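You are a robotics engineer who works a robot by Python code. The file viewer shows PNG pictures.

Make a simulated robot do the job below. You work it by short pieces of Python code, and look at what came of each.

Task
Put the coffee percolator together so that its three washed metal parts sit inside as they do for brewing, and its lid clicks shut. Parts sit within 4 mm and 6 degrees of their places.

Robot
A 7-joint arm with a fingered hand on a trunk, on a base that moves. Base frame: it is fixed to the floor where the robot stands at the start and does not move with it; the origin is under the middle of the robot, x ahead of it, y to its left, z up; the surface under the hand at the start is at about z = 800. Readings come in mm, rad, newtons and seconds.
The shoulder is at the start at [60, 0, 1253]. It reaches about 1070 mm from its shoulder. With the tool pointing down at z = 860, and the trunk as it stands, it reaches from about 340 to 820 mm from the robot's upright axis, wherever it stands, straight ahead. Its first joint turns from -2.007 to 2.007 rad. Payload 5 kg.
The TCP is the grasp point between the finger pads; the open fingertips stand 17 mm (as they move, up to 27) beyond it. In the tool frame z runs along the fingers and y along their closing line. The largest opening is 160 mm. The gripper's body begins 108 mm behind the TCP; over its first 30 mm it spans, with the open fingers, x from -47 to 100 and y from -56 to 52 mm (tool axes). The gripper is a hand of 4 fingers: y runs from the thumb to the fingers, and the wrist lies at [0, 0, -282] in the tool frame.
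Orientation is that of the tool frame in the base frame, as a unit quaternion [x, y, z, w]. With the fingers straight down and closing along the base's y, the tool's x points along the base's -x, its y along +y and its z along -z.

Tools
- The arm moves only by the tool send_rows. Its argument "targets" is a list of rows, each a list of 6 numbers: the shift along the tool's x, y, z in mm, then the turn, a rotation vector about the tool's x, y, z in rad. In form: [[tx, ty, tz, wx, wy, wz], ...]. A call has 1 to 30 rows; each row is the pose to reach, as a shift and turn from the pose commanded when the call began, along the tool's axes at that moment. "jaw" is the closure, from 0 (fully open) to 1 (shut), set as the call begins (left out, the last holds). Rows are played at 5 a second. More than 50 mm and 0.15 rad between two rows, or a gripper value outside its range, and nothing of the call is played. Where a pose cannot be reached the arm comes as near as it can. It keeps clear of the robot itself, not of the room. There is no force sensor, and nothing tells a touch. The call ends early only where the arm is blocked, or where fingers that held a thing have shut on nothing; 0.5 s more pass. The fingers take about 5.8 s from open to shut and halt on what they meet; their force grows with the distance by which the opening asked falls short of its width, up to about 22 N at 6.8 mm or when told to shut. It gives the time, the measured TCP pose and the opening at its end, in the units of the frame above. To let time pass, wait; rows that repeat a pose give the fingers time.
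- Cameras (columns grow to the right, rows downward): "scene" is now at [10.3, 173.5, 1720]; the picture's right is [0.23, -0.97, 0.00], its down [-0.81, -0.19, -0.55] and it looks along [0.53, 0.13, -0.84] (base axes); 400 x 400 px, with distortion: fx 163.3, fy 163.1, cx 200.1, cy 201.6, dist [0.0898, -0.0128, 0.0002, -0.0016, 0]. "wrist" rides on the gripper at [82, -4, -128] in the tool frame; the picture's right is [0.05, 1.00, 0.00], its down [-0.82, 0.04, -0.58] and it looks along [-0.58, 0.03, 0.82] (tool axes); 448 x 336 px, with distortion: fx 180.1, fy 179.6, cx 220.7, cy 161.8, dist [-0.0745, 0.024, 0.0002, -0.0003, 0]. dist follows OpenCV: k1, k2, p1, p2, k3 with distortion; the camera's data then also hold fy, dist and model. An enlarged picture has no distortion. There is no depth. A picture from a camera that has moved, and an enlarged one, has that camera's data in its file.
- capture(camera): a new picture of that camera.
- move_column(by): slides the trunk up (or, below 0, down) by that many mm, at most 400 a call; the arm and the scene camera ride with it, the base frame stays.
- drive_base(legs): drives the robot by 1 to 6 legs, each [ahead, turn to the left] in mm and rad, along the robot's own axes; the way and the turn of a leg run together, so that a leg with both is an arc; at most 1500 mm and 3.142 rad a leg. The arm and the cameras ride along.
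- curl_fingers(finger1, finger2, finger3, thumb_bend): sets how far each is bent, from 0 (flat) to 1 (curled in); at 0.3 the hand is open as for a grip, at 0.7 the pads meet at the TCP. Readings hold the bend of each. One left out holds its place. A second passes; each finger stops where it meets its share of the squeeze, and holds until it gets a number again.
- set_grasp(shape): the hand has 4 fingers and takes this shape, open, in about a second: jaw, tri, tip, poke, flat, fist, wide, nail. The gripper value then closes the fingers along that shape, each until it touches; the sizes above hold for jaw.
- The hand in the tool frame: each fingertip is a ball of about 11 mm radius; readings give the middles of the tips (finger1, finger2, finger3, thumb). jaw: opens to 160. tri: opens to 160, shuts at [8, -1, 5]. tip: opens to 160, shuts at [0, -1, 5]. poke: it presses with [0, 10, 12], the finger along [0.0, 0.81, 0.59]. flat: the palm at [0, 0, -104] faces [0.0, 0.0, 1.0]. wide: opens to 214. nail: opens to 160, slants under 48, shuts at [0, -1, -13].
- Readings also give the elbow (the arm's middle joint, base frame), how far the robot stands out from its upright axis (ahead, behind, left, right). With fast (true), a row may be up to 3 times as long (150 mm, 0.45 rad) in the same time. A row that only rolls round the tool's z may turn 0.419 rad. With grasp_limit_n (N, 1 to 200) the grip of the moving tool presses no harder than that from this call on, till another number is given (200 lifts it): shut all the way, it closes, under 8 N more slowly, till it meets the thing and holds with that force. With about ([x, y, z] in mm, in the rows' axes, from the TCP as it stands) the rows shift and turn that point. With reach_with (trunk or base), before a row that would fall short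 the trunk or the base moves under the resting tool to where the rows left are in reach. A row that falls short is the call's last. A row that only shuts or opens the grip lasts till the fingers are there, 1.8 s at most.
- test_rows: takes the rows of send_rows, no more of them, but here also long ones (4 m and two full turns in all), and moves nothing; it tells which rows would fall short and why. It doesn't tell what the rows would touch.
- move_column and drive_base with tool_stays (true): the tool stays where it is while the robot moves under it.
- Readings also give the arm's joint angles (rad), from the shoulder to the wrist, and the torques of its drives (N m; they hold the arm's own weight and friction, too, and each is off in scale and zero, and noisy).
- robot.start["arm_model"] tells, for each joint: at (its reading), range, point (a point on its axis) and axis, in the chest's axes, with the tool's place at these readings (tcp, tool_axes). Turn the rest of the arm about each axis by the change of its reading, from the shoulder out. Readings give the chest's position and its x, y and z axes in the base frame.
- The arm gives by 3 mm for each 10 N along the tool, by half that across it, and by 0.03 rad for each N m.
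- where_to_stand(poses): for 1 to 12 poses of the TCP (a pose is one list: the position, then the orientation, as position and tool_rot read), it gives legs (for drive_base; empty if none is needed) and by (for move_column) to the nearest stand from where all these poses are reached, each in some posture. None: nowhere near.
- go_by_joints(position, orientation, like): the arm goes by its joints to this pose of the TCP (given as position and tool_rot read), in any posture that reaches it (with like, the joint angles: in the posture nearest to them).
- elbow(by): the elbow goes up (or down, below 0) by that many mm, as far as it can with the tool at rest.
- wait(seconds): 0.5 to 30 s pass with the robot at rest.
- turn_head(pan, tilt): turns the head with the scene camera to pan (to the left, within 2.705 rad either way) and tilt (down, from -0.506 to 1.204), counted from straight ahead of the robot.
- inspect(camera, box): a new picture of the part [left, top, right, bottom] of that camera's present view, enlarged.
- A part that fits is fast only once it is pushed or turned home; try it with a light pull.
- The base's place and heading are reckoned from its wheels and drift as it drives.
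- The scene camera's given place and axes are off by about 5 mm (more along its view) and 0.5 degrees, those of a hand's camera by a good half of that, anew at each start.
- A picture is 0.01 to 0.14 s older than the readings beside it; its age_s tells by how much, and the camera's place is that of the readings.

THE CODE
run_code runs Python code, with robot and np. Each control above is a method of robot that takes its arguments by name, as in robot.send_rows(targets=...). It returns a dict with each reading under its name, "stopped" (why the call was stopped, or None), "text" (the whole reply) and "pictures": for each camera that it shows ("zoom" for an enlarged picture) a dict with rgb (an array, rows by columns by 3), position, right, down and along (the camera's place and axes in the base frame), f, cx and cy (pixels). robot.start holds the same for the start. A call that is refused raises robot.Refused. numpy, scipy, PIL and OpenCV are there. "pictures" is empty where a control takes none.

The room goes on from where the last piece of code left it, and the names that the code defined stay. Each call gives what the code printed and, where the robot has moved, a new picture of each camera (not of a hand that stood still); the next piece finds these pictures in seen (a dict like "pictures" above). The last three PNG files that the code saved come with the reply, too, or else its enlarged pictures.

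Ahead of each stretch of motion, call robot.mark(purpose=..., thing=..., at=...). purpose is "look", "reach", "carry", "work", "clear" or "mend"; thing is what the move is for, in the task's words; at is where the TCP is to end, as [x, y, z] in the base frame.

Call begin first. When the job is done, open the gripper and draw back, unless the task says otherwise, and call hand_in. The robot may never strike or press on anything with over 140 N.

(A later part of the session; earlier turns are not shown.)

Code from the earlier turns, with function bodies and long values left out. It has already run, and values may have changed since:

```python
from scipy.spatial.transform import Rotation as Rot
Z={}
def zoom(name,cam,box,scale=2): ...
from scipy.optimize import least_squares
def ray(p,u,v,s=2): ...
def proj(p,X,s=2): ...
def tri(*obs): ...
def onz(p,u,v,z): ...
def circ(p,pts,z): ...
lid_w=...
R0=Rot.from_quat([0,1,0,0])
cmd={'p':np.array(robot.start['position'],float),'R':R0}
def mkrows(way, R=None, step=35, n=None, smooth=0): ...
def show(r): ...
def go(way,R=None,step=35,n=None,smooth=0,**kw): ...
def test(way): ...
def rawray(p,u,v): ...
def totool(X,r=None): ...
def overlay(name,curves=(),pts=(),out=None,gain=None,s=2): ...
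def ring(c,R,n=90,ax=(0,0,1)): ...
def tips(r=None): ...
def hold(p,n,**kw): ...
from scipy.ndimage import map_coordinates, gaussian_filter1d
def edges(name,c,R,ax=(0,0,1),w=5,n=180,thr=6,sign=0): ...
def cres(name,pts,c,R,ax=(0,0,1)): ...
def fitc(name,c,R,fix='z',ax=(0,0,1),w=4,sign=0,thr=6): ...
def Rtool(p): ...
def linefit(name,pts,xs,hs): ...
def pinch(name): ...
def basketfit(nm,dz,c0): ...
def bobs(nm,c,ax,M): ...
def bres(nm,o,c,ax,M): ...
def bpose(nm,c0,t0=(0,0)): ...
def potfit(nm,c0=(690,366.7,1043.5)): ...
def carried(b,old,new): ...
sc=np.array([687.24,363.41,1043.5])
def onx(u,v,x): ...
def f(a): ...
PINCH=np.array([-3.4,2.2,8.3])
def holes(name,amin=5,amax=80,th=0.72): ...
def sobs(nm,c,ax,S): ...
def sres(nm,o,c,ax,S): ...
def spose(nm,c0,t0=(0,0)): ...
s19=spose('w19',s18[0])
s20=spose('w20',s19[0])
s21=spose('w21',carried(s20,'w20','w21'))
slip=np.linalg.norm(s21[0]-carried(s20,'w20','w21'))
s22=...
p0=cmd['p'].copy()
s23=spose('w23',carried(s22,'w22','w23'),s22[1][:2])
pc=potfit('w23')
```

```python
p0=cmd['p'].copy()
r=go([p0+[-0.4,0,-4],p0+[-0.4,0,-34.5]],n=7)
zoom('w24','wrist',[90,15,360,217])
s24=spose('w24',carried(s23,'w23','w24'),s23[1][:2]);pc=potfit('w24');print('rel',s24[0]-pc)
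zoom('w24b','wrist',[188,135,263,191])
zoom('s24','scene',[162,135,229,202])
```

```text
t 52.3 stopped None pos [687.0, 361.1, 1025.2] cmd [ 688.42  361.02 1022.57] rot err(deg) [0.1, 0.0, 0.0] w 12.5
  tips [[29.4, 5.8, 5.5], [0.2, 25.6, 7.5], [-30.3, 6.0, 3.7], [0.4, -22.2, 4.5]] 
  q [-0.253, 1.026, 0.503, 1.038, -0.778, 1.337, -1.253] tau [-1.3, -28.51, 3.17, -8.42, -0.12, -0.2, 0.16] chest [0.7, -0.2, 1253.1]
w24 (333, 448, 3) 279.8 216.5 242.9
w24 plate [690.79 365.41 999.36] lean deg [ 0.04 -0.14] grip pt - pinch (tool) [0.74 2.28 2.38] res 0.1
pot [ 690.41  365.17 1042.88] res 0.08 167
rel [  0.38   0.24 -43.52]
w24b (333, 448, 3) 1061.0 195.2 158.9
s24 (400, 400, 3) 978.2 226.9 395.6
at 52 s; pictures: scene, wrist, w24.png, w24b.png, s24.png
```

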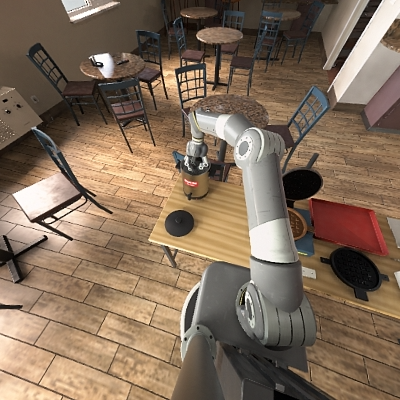

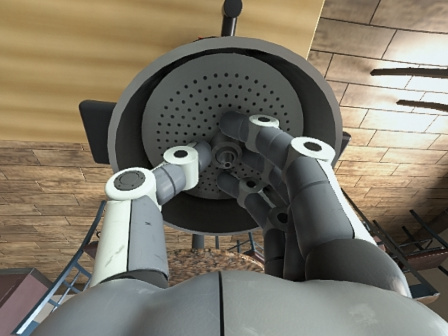

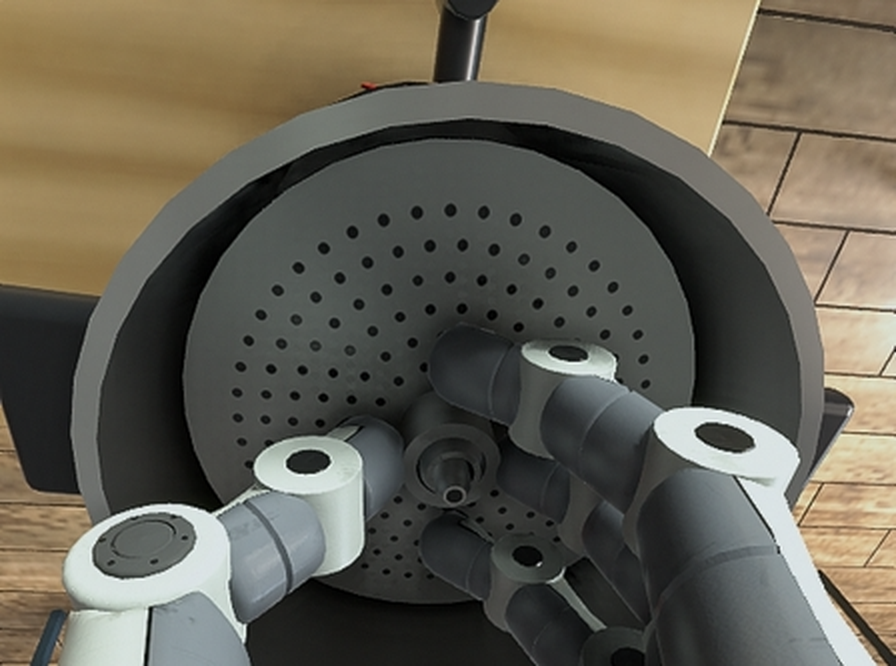

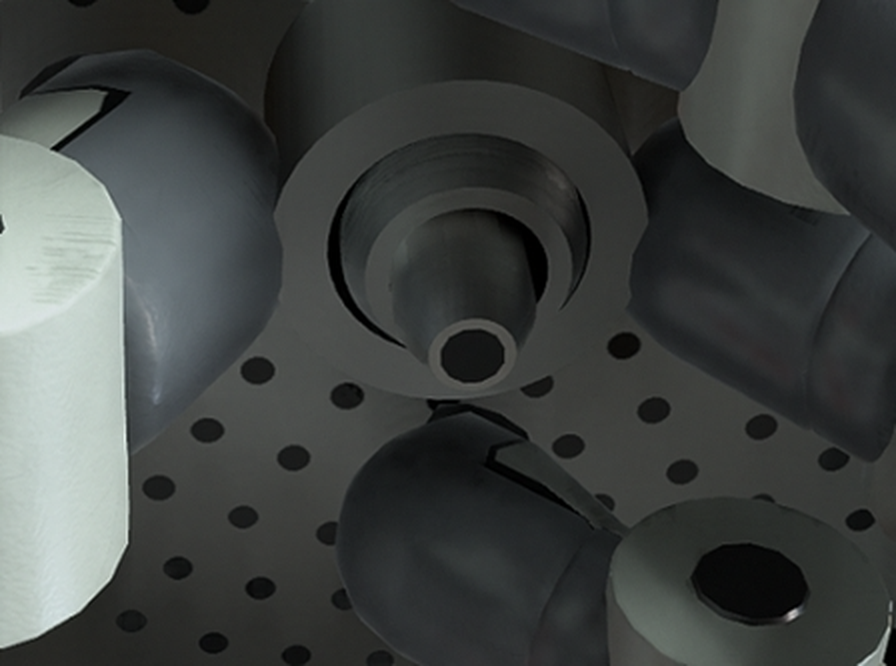

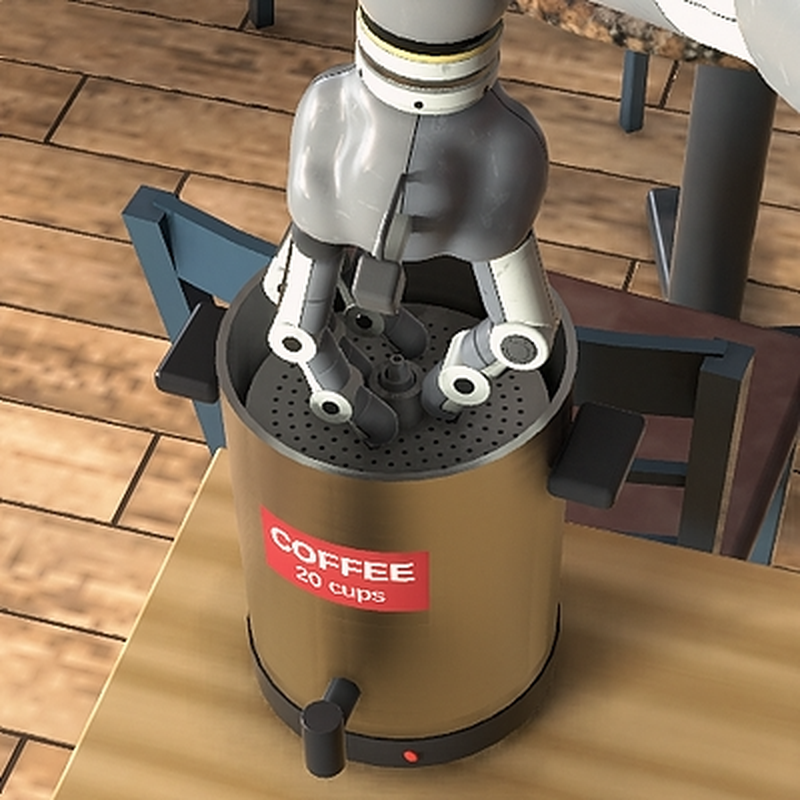

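```python
robot.mark(purpose='clear',thing='spreader plate',at=[688,361,1090])
r=hold(cmd['p'],1,jaw=0.76)
zoom('w25','wrist',[90,15,360,217])
s25=spose('w25',s24[0],(0,0));pc=potfit('w25');print('rel',s25[0]-pc)
l8=[(112,432),(135,350),(200,270),(290,185),(400,105),(500,63),(600,49),(680,62),(740,112),(759,190),(740,275),(680,375),(580,480),(450,562),(330,613)]
k8top=[(469,470),(500,425),(560,395),(593,413),(575,460),(520,495),(485,498)]
k8bot=[(421,458),(440,420),(480,388),(520,371)]
n8=[(396,422),(410,393),(440,372),(470,364)]
for z in (804,808,812,816): print('edge',z,circ('w8l',l8,z),circ('w_lid',lid_w,z))
for z in (842,846,850): print('ktop',z,circ('w8l',k8top,z),circ('w_lid',[(369,325),(395,262),(445,239),(485,258),(499,300),(478,360),(425,389),(385,370)],z))
for z in (832,836,840): print('kbot',z,circ('w8l',k8bot,z),cres('w8l',k8bot,[415,402,z],0))
for z in (816,820,824): print('neck',z,cres('w8l',n8,[415,402,z],0))
overlay('w8l',gain=.5)
```

```text
t 53.7 stopped None pos [687.1, 361.3, 1025.3] cmd [ 688.42  361.02 1022.57] rot err(deg) [0.1, -0.0, 0.11] w 37.4
  tips [[29.9, 29.3, 5.9], [0.3, 30.4, 7.2], [-30.0, 29.4, 5.7], [0.1, -32.8, 4.2]] 
  q [-0.255, 1.026, 0.501, 1.038, -0.778, 1.339, -1.253] tau [-0.09, -28.11, 3.73, -8.27, -0.03, -0.25, 0.15] chest [0.7, -0.2, 1253.1]
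w25 (333, 448, 3) 279.8 216.5 242.9
w25 plate [690.71 365.38 999.54] lean deg [ 0.07 -0.15] grip pt - pinch (tool) [0.93 2.08 2.31] res 0.09
pot [ 690.27  365.12 1042.74] res 0.08 169
rel [  0.43   0.25 -43.2 ]
edge 804 (array([416.54, 408.12,  92.39]), 1.06) (array([415.31, 401.17,  91.28]), 0.38)
edge 808 (array([414.6 , 403.07,  90.91]), 1.05) (array([415.31, 400.4 ,  90.5 ]), 0.38)
edge 812 (array([412.66, 398.03,  89.44]), 1.03) (array([415.31, 399.63,  89.72]), 0.38)
edge 816 (array([410.73, 392.98,  87.97]), 1.01) (array([415.31, 398.86,  88.94]), 0.37)
ktop 842 (array([417.49, 410.6 ,  16.3 ]), 0.48) (array([414.66, 399.88,  18.34]), 0.31)
ktop 846 (array([415.18, 404.6 ,  16.  ]), 0.47) (array([414.66, 399.06,  18.17]), 0.31)
ktop 850 (array([412.88, 398.61,  15.69]), 0.46) (array([414.67, 398.23,  18.  ]), 0.31)
kbot 832 (array([417.29, 408.43,  18.59]), 0.17) [14.75 12.11 12.62 16.13]
kbot 836 (array([415.1 , 402.74,  18.26]), 0.16) [17.58 17.72 17.46 18.11]
kbot 840 (array([412.9 , 397.05,  17.93]), 0.16) [21.68 23.41 22.74 21.59]
neck 816 [ 9.27  6.51  8.17 12.71]
neck 820 [11.51 11.94 11.74 12.56]
neck 824 [15.51 17.4  16.42 14.73]
at 54 s; pictures: scene, wrist, w25.png, w8l_o.png
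```

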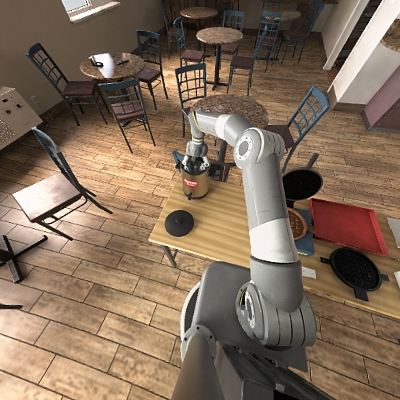

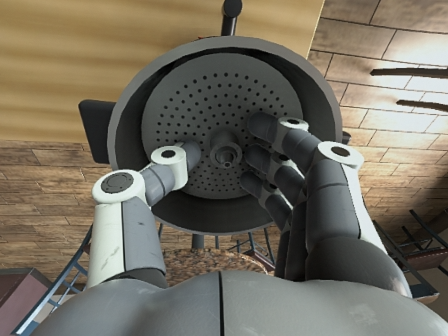

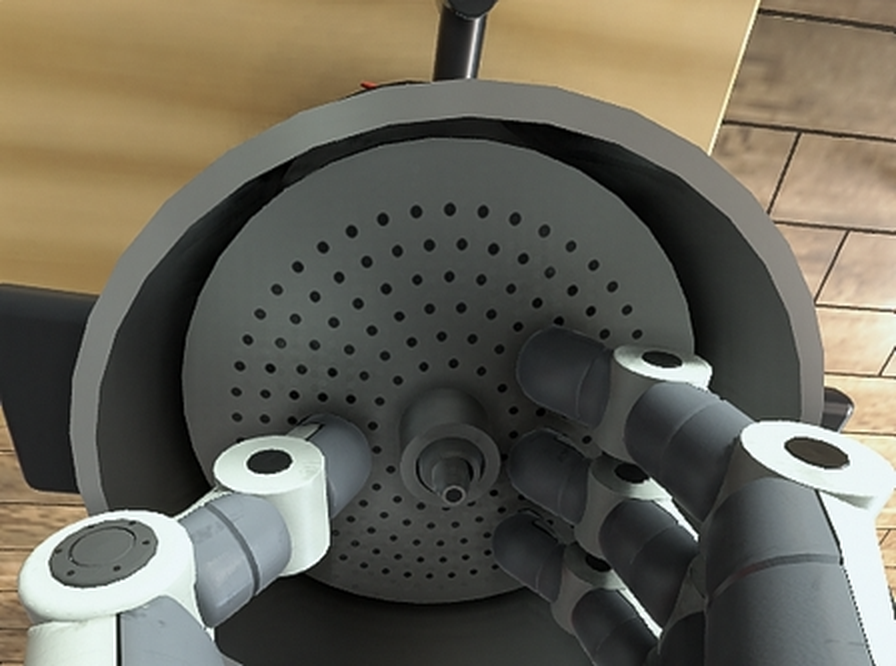

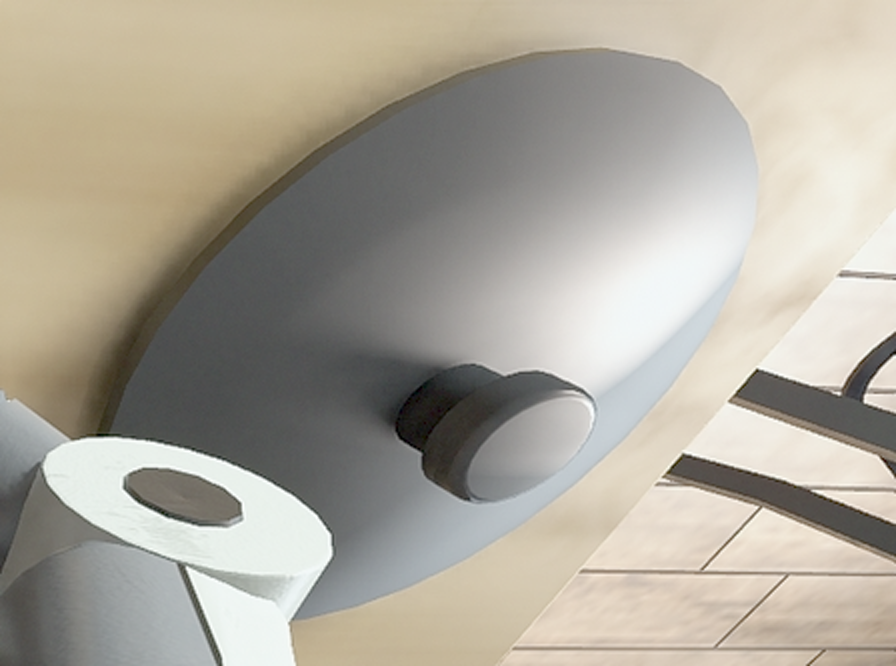

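```python
Rl=Rot.from_rotvec([np.radians(1.0),0,0])*R0
g=np.array([415,400.5,834])-Rl.apply(PINCH);print(g)
p0=cmd['p'].copy()
robot.mark(purpose='reach',thing='lid',at=[float(x) for x in g])
r=go([p0+[0,1,95],(500,390,1105),g+[0,0,170],g+[0,0,42]],R=Rl,n=20,smooth=40,jaw=0.66)
zoom('w26','wrist',[110,30,340,202])
print('pinch',pinch('w26'))
overlay('w26',[ring((415,400.5,808.5),90.4),ring((415,400.5,845.5),18.2)],gain=.6)
zoom('s26','scene',[162,143,229,210]);overlay('s26',gain=.6)
print(fitc('s26',(687,363.5,1043.5),82.5,w=3,sign=1)[:2])
overlay('w26',[ring((415,400.5,808.5),90.4),ring((415,400.5,845.5),18.2)],gain=.6)
```

```text
[411.6  398.16 842.26]
t 58.2 stopped None pos [411.9, 399.2, 885.3] cmd [411.6  398.16 884.26] rot err(deg) [0.26, 0.23, -0.23] w 53.7
  tips [[30.2, 37.0, 7.0], [-0.2, 37.8, 7.7], [-29.9, 36.9, 7.3], [-0.4, -40.5, 3.3]] 
  q [-0.494, 0.855, 0.428, 1.845, -0.763, 0.644, -0.428] tau [-0.41, -22.17, 3.47, -4.7, -0.18, -0.34, 0.18] chest [0.6, -0.2, 1252.8]
w26 (333, 448, 3) 330.5 215.1 256.3
pinch [416.06 401.44 875.85]
s26 (400, 400, 3) 978.2 226.9 348.5
(array([ 687.34,  364.06, 1043.5 ]), np.float64(83.32959332751031))
at 58 s; pictures: scene, wrist, s26.png, s26_o.png, w26_o.png
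```

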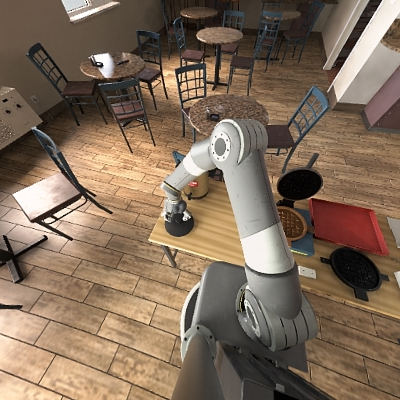

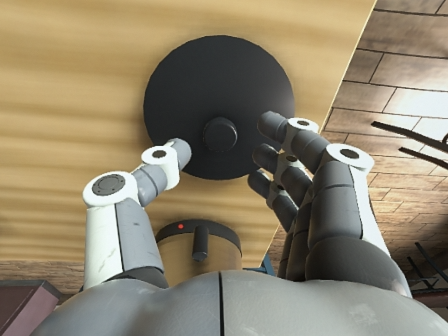

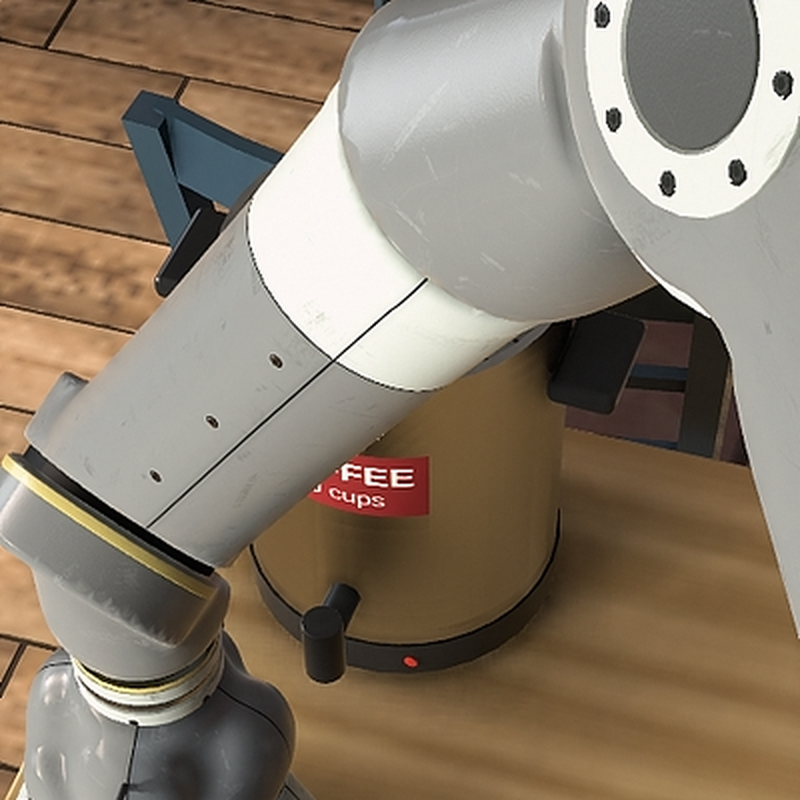

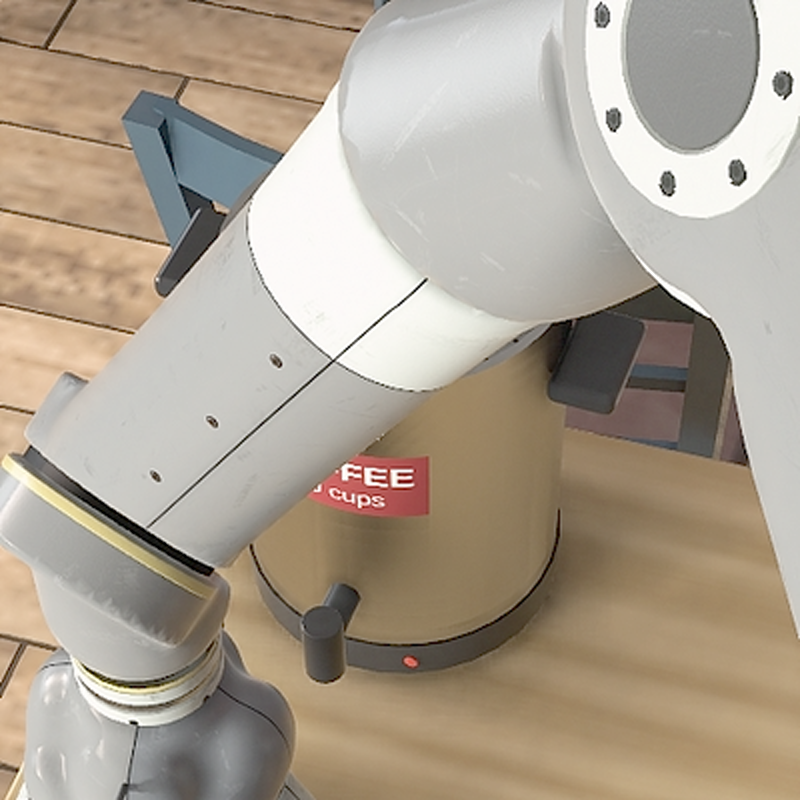

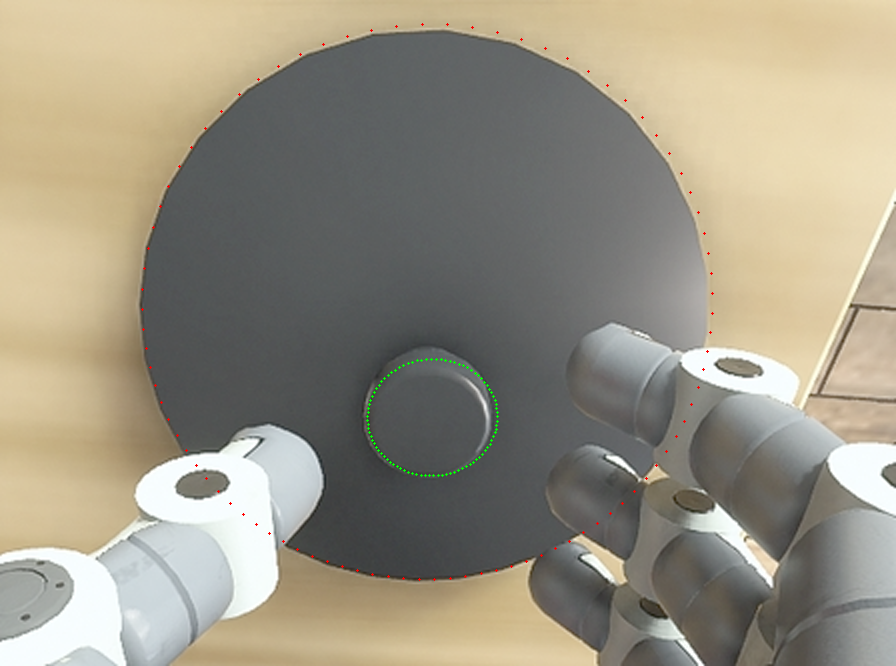

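```python
for z in (806,808.5,811):
    print(z,fitc('w26',(415.5,400,z),90,w=5,sign=1)[:2],fitc('w_lid',(415.3,400.4,z),90.3,w=4,sign=1)[:2])
c,RL,E=fitc('w26',(415.5,400,808),90,w=5,sign=1)
g=cmd['p']+np.array([c[0],c[1]-1.0,834.5])-pinch('w26');print(g)
robot.mark(purpose='reach',thing='lid',at=[float(x) for x in g])
r=go([g],n=5,jaw=0.70)
zoom('w27','wrist',[100,25,345,208])
def lpose(nm,c0,t0=(0,0),free=True):
    a=np.r_[c0,t0]
    for w in (6,3,2):
        E=edges(nm,a[:3],RL,(a[3],a[4],1),w,n=360,sign=1,thr=3)
        s=least_squares(lambda x:np.r_[cres(nm,E,x[:3],RL,(x[3],x[4],1)),(x[3:]-np.array(t0))*(1 if free else 1e3)],a,loss='soft_l1' if not free else 'cauchy',f_scale=.4,x_scale=[1,1,1,.01,.01]);a=s.x
    ax=np.r_[a[3:],1];ax/=np.linalg.norm(ax)
    print(nm,'lid',a[:3],'lean',np.degrees(a[3:]),'grip-pinch',Rtool(nm).inv().apply(a[:3]+ax*26-pinch(nm)),'res',round(np.median(abs(s.fun)),2),(abs(s.fun)<.6).sum())
    return a[:3],ax
l27=lpose('w27',c,free=False);lpose('w27',c);print(pinch('w27'))
overlay('w27',[ring(l27[0],RL),ring(l27[0]+[0,0,37.5],18.2)],gain=.6)
```

```text
806 (array([417.12, 399.48, 806.  ]), np.float64(91.2608148985841)) (array([414.93, 400.5 , 806.  ]), np.float64(90.5748789402978))
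808.5 (array([416.06, 399.39, 808.5 ]), np.float64(90.15567810923453)) (array([414.93, 400.03, 808.5 ]), np.float64(90.09108543318413))
811 (array([415. , 399.3, 811. ]), np.float64(89.0494271928633)) (array([414.93, 399.55, 811.  ]), np.float64(89.60368771437278))
[411.81 395.13 842.91]
t 59.6 stopped None pos [411.4, 395.9, 843.6] cmd [411.81 395.13 842.91] rot err(deg) [-0.2, 0.0, -0.11] w 47.8
  tips [[30.4, 34.0, 6.3], [-0.2, 34.7, 7.1], [-30.9, 33.8, 5.6], [-0.3, -37.1, 4.0]] 
  q [-0.536, 0.934, 0.375, 1.822, -0.785, 0.576, -0.374] tau [0.36, -22.89, 3.14, -3.79, -0.02, -0.31, 0.19] chest [0.7, -0.1, 1252.8]
w27 (333, 448, 3) 310.2 220.4 250.1
w27 lid [415.38 399.59 809.21] lean [-0. -0.] grip-pinch [-1.06  1.23 -0.01] res 0.11 250
w27 lid [415.37 399.54 809.19] lean [-0.02 -0.09] grip-pinch [-1.05  1.14  0.  ] res 0.12 249
[414.31 398.36 835.18]
at 60 s; pictures: scene, wrist, w27.png, w27_o.png
```

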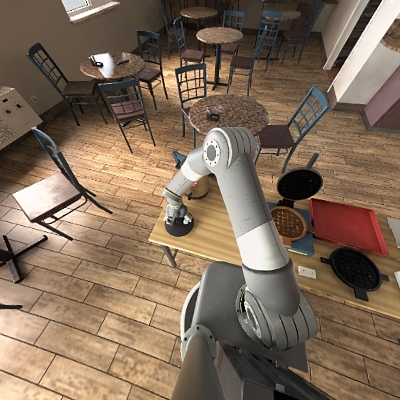

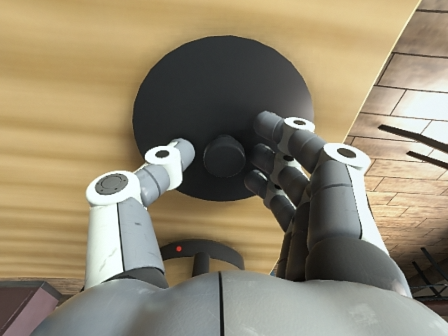

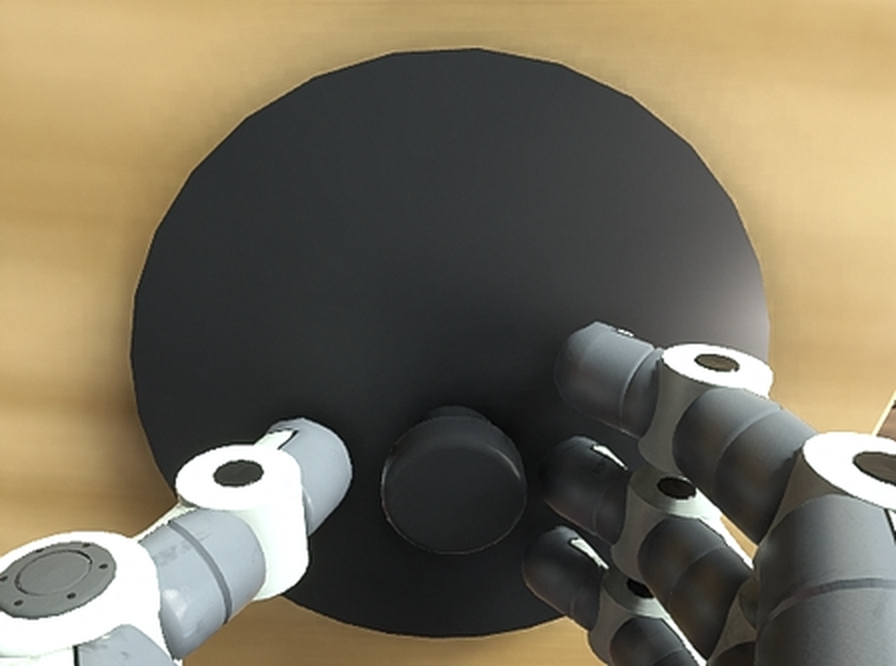

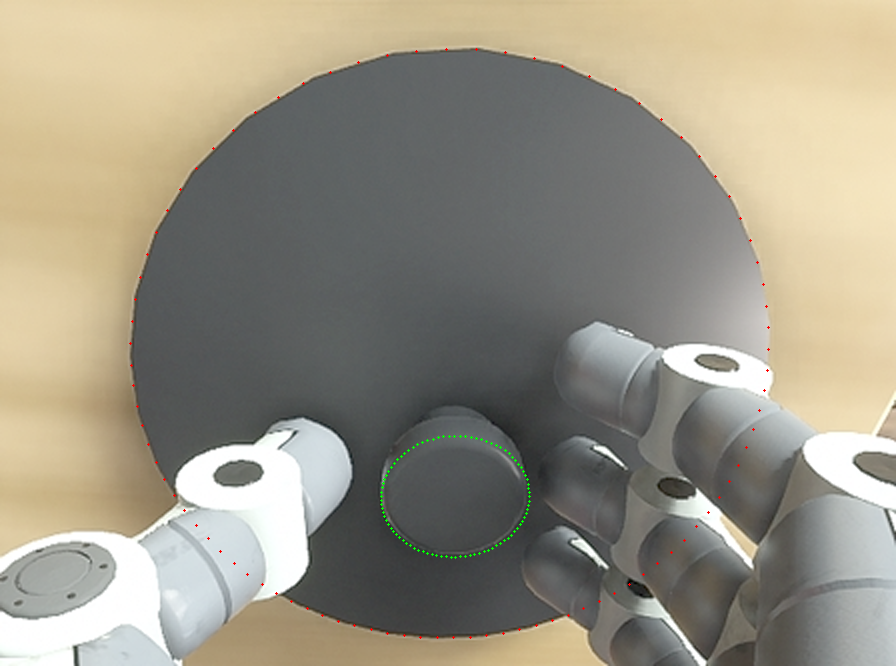

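```python
r=hold(cmd['p']+[0.7,0,-0.5],9,jaw=1.0,grasp_limit_n=8)
zoom('w28','wrist',[100,25,345,208])
l28=lpose('w28',l27[0])
robot.mark(purpose='carry',thing='lid',at=[687,361,1081])
r=go([cmd['p']+[0,0,25]],n=4)
zoom('w29','wrist',[100,25,345,208])
l29=lpose('w29',carried(l28,'w28','w29'))
slip=np.linalg.norm(l29[0]-carried(l28,'w28','w29'));print('slip',slip)
if slip<2 and np.degrees(np.arccos(l29[1][2]))<4:
    d=np.array([690,366,1076])-l29[0];p0=cmd['p'].copy()
    r=go([p0+[5,0,130],p0+[45,-6,d[2]+10],p0+[0.9*d[0],0.9*d[1],d[2]+10],p0+d],n=18,smooth=40)
    zoom('w30','wrist',[100,25,345,208])
    l30=lpose('w30',carried(l29,'w29','w30'),l29[1][:2])
    overlay('w30',[ring(l30[0],RL,ax=l30[1]),ring((690,366,1043.5),87.25)],gain=.6)
    zoom('s30','scene',[162,130,229,197])
```

```text
t 63.5 stopped None pos [412.1, 395.6, 844.0] cmd [412.51 395.13 842.41] rot err(deg) [-0.2, 0.0, -0.11] w 19.8
  tips [[29.6, 6.2, 5.1], [0.2, 29.1, 5.0], [-30.4, 6.0, 4.2], [-0.1, -26.2, 4.2]] 
  q [-0.534, 0.934, 0.375, 1.822, -0.787, 0.574, -0.374] tau [1.17, -23.0, 3.28, -4.3, -0.17, -0.24, 0.13] chest [0.7, -0.1, 1252.8]
w28 (333, 448, 3) 310.2 220.4 250.1
w28 lid [416.24 400.07 808.2 ] lean [ 0.09 -0.07] grip-pinch [-0.82  2.13 -0.4 ] res 0.11 256
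t 64.9 stopped None pos [411.3, 396.1, 869.3] cmd [412.51 395.13 867.41] rot err(deg) [-0.2, 0.0, -0.11] w 19.8
  tips [[29.6, 6.2, 5.1], [0.2, 29.1, 5.0], [-30.4, 6.0, 4.2], [-0.1, -26.2, 4.2]] 
  q [-0.513, 0.881, 0.403, 1.84, -0.771, 0.62, -0.41] tau [0.6, -23.18, 3.92, -4.85, -0.15, -0.26, 0.09] chest [0.8, -0.1, 1252.8]
w29 (333, 448, 3) 310.2 220.4 250.1
w29 lid [416.8  400.19 835.61] lean [-0.12  0.17] grip-pinch [-0.82  2.1  -0.32] res 0.13 262
slip 0.15579969492947526
t 69.0 stopped None pos [683.4, 362.1, 1110.7] cmd [ 685.72  360.93 1107.8 ] rot err(deg) [-0.2, 0.12, -0.11] w 19.8
  tips [[29.6, 6.2, 5.1], [0.2, 29.1, 5.0], [-30.4, 6.0, 4.2], [-0.1, -26.2, 4.2]] 
  q [-0.314, 0.951, 0.463, 0.929, -0.838, 1.581, -1.349] tau [0.02, -29.44, 3.08, -9.2, -0.1, -0.3, 0.16] chest [0.7, -0.3, 1253.0]
w30 (333, 448, 3) 310.2 220.4 250.1
w30 lid [ 687.8   366.67 1075.22] lean [-0.12  0.12] grip-pinch [-0.78  2.24 -0.31] res 0.12 225
s30 (400, 400, 3) 978.2 226.9 424.9
at 69 s; pictures: scene, wrist, w30.png, w30_o.png, s30.png
```

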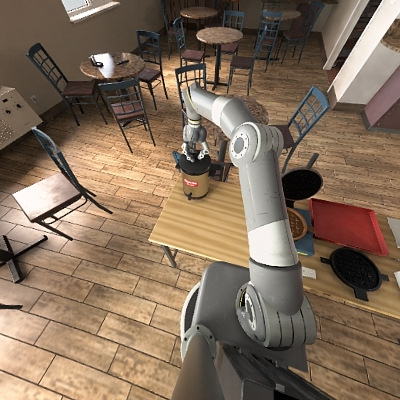

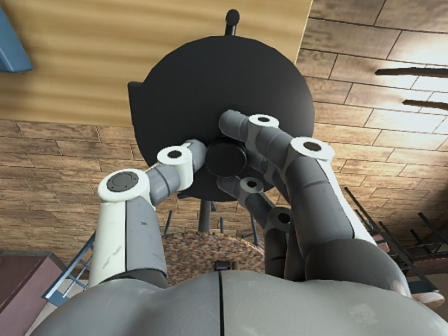

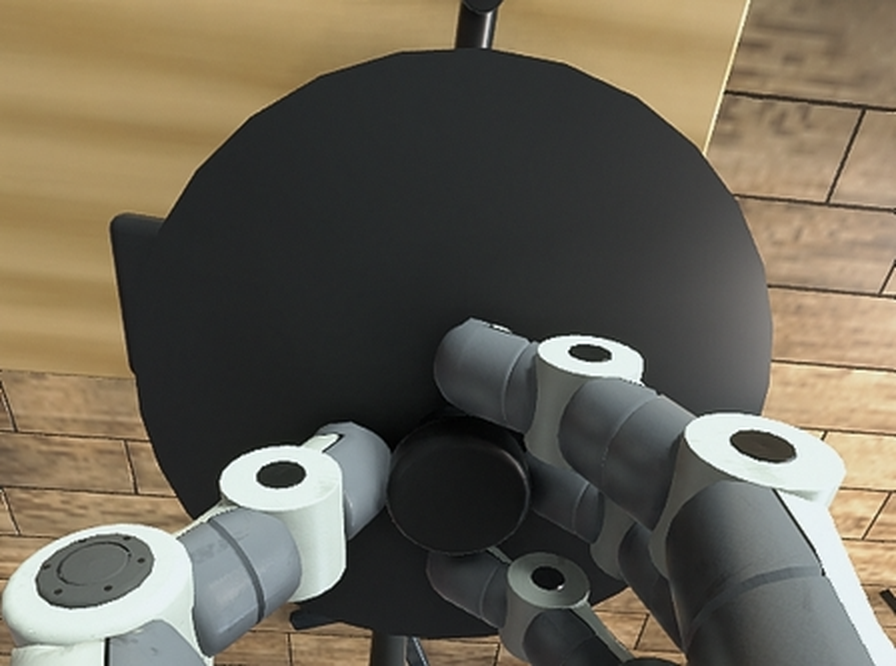

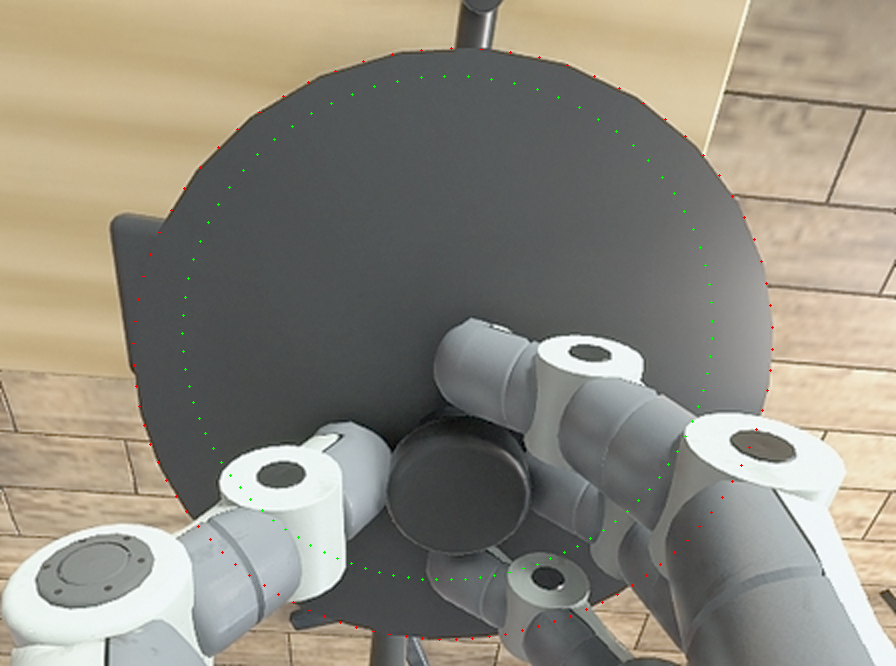

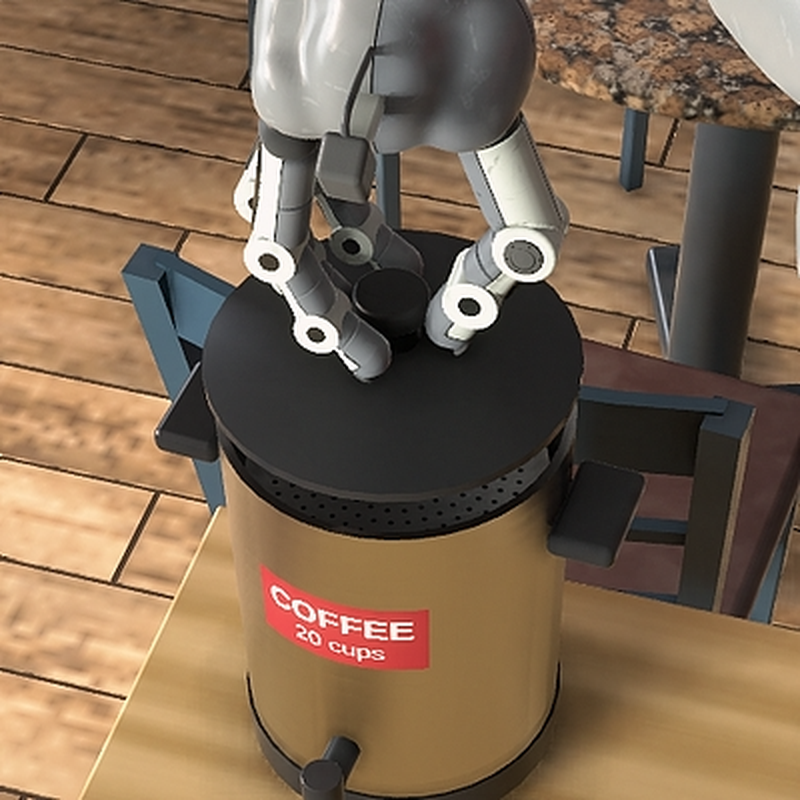

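```python
print(tri(('w22',40,203),('w5',121,146)),tri(('w24',0,286),('w5',121,146)))
pc22=potfit('w22');pc12=potfit('w12');pc13=potfit('w13')
def vedge(nm,u0,u1,v):
    g=Z[nm]['rgb'].astype(float).mean(2);us=np.arange(u0/2,u1/2,.1);pr=map_coordinates(g,[np.full_like(us,v/2),us],order=1);i=abs(gaussian_filter1d(pr,5,order=1,mode='nearest')).argmax();return (us[i]+.5)*2-.5,v+.5
def hedge(nm,u,v0,v1):
    g=Z[nm]['rgb'].astype(float).mean(2);vs=np.arange(v0/2,v1/2,.1);pr=map_coordinates(g,[vs,np.full_like(vs,u/2)],order=1);i=abs(gaussian_filter1d(pr,5,order=1,mode='nearest')).argmax();return u+.5,(vs[i]+.5)*2-.5
zh=1010
def corner(nm,L,T):
    A=[onz(nm,*vedge(nm,*l),zh)[:2] for l in L];B=onz(nm,*hedge(nm,*T),zh)[:2]
    d=A[1]-A[0];d/=np.linalg.norm(d);return A[0]+d*((B-A[0])@d),d
k22=corner('w22',[(25,60,240),(45,75,350)],(75,190,220));k12=corner('w12',[(10,45,200),(25,55,310)],(60,145,180));k13=corner('w13',[(2,35,225),(15,50,345)],(50,175,205))
k5=corner('w5',[(105,135,175),(110,140,280)],(150,130,160));pc5=potfit('w5',(689,365,1043.5))
k30=corner('w30',[(100,130,245),(115,133,330)],(140,200,230))
offs=[k22[0]-pc22[:2],k12[0]-pc12[:2],k13[0]-pc13[:2],k5[0]-pc5[:2]];print(offs,k22[1],k30[1])
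print('pot in this view',k30[0]-np.mean(offs,0))
# scene cross-check
rel=l30[0]-np.r_[k30[0]-np.mean(offs,0),1043.3];print('rel',rel)
overlay('s30',[ring(sc+rel,RL*1.004),ring(sc,87.6)],gain=.5)
```

```text
(array([650.9 , 244.59, 994.36]), [0.6, 0.6]) (array([652.22, 243.43, 989.37]), [1.3, 1.3])
pot [ 689.38  366.94 1043.16] res 0.12 138
pot [ 689.57  366.44 1043.71] res 0.09 131
pot [ 689.91  365.64 1043.47] res 0.11 143
pot [ 689.12  364.89 1043.21] res 0.09 283
[array([ -43.43, -116.16]), array([ -42.65, -116.77]), array([ -43.23, -116.65]), array([ -42.66, -116.67])] [ 0.99 -0.1 ] [ 0.99 -0.1 ]
pot in this view [688.57 366.46]
rel [-0.76  0.21 31.92]
at 69 s; pictures: s30_o.png
```

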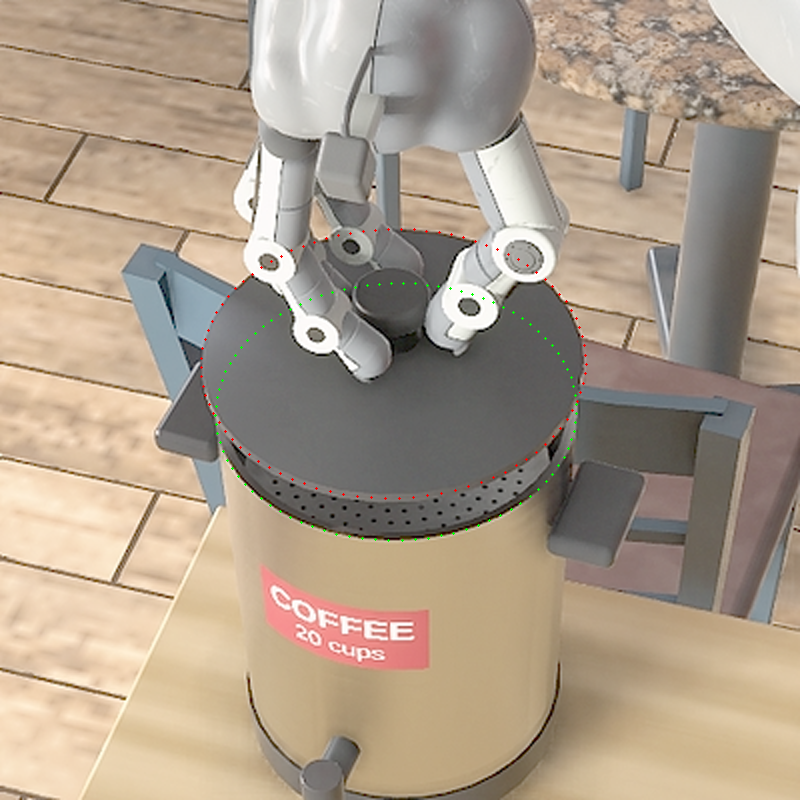

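```python
zh=993
k22=corner('w22',[(25,60,240),(45,75,350)],(75,190,220));k12=corner('w12',[(10,45,200),(25,55,310)],(60,145,180));k13=corner('w13',[(2,35,225),(15,50,345)],(50,175,205))
k5=corner('w5',[(105,135,175),(110,140,280)],(150,130,160));k30=corner('w30',[(100,130,245),(115,133,330)],(140,200,230))
offs=[k22[0]-pc22[:2],k12[0]-pc12[:2],k13[0]-pc13[:2],k5[0]-pc5[:2]];print(offs)
rel=l30[0]-np.r_[k30[0]-np.mean(offs,0),1043.3];print('rel',rel)
dxy=np.clip(-rel[:2],-1.5,1.5)
p0=cmd['p'].copy()
r=go([p0+[dxy[0],dxy[1],-8],p0+[dxy[0],dxy[1],-29]],n=7)
zoom('w31','wrist',[100,25,345,208])
l31=lpose('w31',carried(l30,'w30','w31'))
zoom('s31','scene',[162,135,229,202]);overlay('s31',[ring(sc+[0,0,3],RL*1.004,n=40)],gain=.5)
```

```text
[array([ -39.82, -123.98]), array([ -40.15, -123.14]), array([ -40.24, -123.41]), array([ -40.54, -121.65])]
rel [-1.33  1.65 31.92]
t 70.7 stopped None pos [686.7, 359.7, 1081.9] cmd [ 687.05  359.43 1078.8 ] rot err(deg) [-0.08, 0.0, -0.11] w 19.8
  tips [[29.6, 6.2, 5.1], [0.2, 29.1, 5.0], [-30.4, 6.0, 4.2], [-0.1, -25.1, 2.8]] 
  q [-0.304, 0.976, 0.463, 0.96, -0.824, 1.511, -1.318] tau [1.8, -27.48, 2.67, -7.79, -0.6, -0.12, 0.14] chest [0.6, 0.0, 1253.1]
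w31 (333, 448, 3) 310.2 220.4 250.1
w31 lid [ 690.91  365.9  1047.57] lean [-0.24  0.11] grip-pinch [-0.74  3.44 -0.6 ] res 0.14 213
s31 (400, 400, 3) 978.2 226.9 395.6
at 71 s; pictures: scene, wrist, w31.png, s31.png, s31_o.png
```

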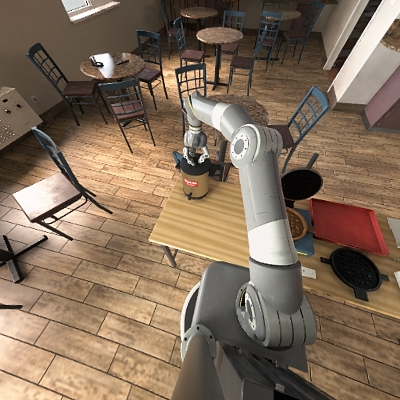

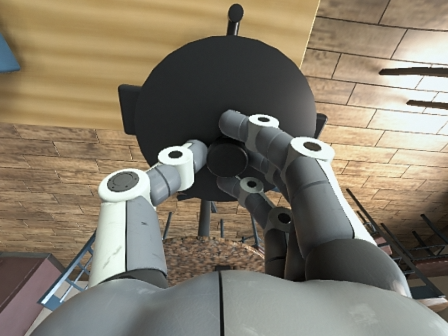

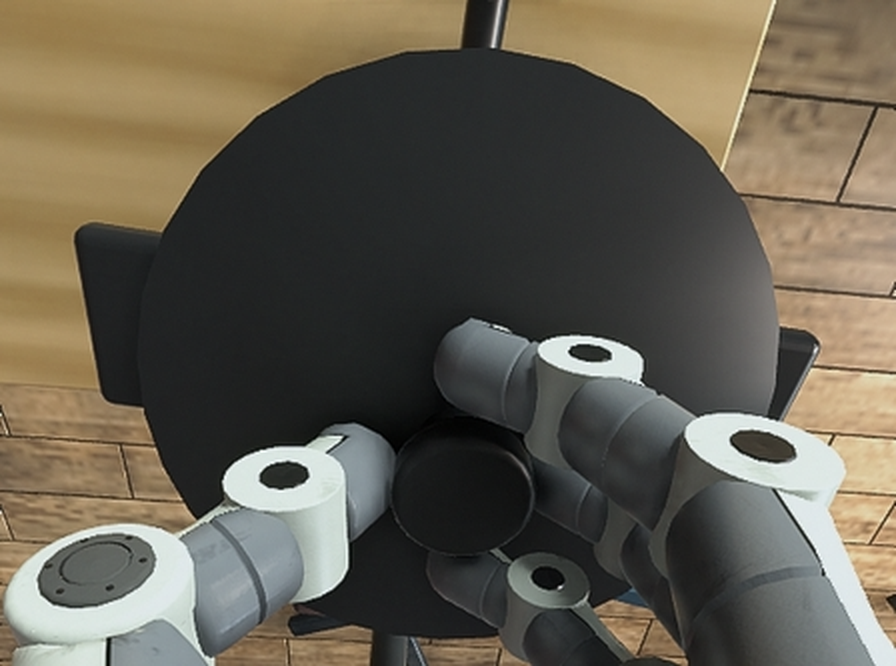

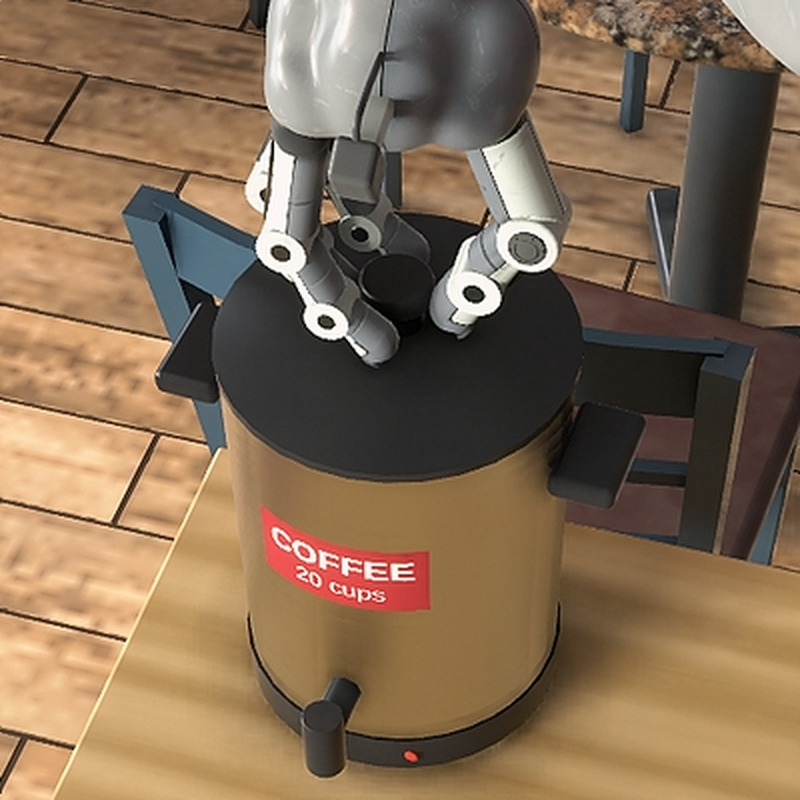

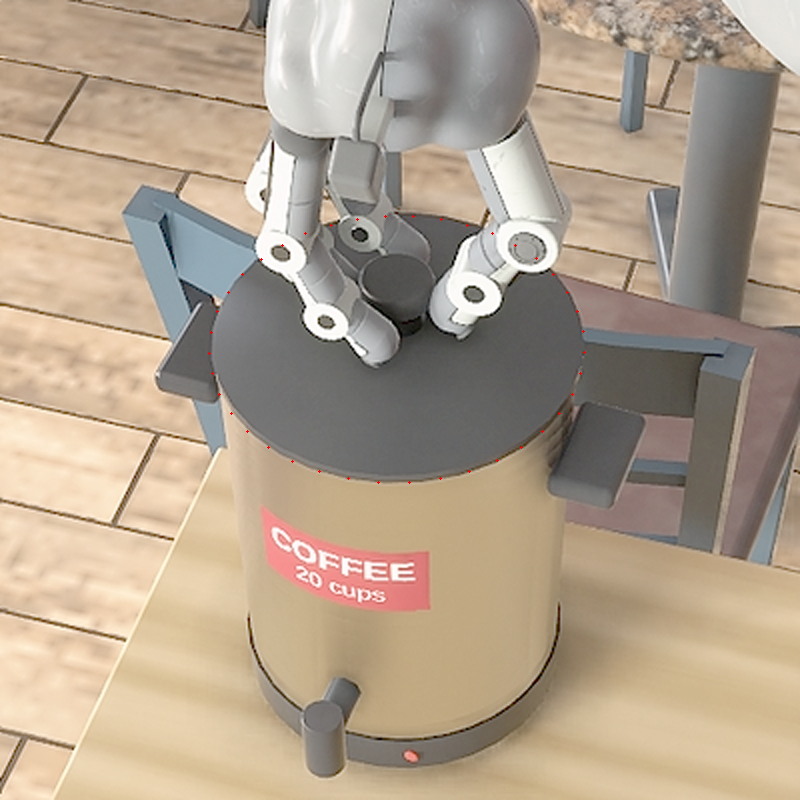

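```python
def lidh(nm):
    zoom(nm,'scene',[162,135,229,202]);out=[]
    for u,v0,v1 in ((400,470,496),(300,452,478),(500,448,474),(450,205,232)):
        uv=hedge(nm,u,v0,v1)
        s=least_squares(lambda z:cres(nm,[uv],sc+[0,0,z[0]],RL*1.002),[3.]);out.append(s.x[0])
    print(nm,'lid edge over rim (near x3, far top)',np.array(out),'label',hedge(nm,400,600,622),vedge(nm,420,440,580))
lidh('s31')
robot.mark(purpose='work',thing='lid',at=[687,360.6,1078])
p0=cmd['p'].copy()
r=go([p0+[0,1.2,-2],p0+[0,1.2,-10]],n=5)
lidh('s32')
zoom('w32','wrist',[100,25,345,208])
l32=lpose('w32',l31[0])
```

```text
s31 (400, 400, 3) 978.2 226.9 395.6
s31 lid edge over rim (near x3, far top) [2.91 3.14 1.98 5.06] label (400.5, np.float64(613.700000000003)) (np.float64(429.2999999999995), 580.5)
t 71.9 stopped None pos [687.1, 360.1, 1079.3] cmd [ 687.05  360.63 1068.8 ] rot err(deg) [-0.08, -0.23, -0.12] w 21.1
  tips [[29.6, 6.2, 5.1], [0.3, 30.3, 5.6], [-30.4, 6.0, 4.2], [0.4, -24.1, 3.8]] 
  q [-0.305, 0.979, 0.463, 0.962, -0.822, 1.501, -1.311] tau [0.7, -19.33, 2.15, -4.69, -0.37, -0.3, 0.18] chest [-1.8, -0.5, 1252.9]
s32 (400, 400, 3) 978.2 226.9 395.6
s32 lid edge over rim (near x3, far top) [1.47 1.99 1.39 4.11] label (400.5, np.float64(613.700000000003)) (np.float64(428.8999999999995), 580.5)
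w32 (333, 448, 3) 310.2 220.4 250.1
w32 lid [ 690.67  365.75 1045.49] lean [-0.26  0.09] grip-pinch [-0.67  3.65 -1.57] res 0.16 216
at 72 s; pictures: scene, wrist, s31.png, s32.png, w32.png
```

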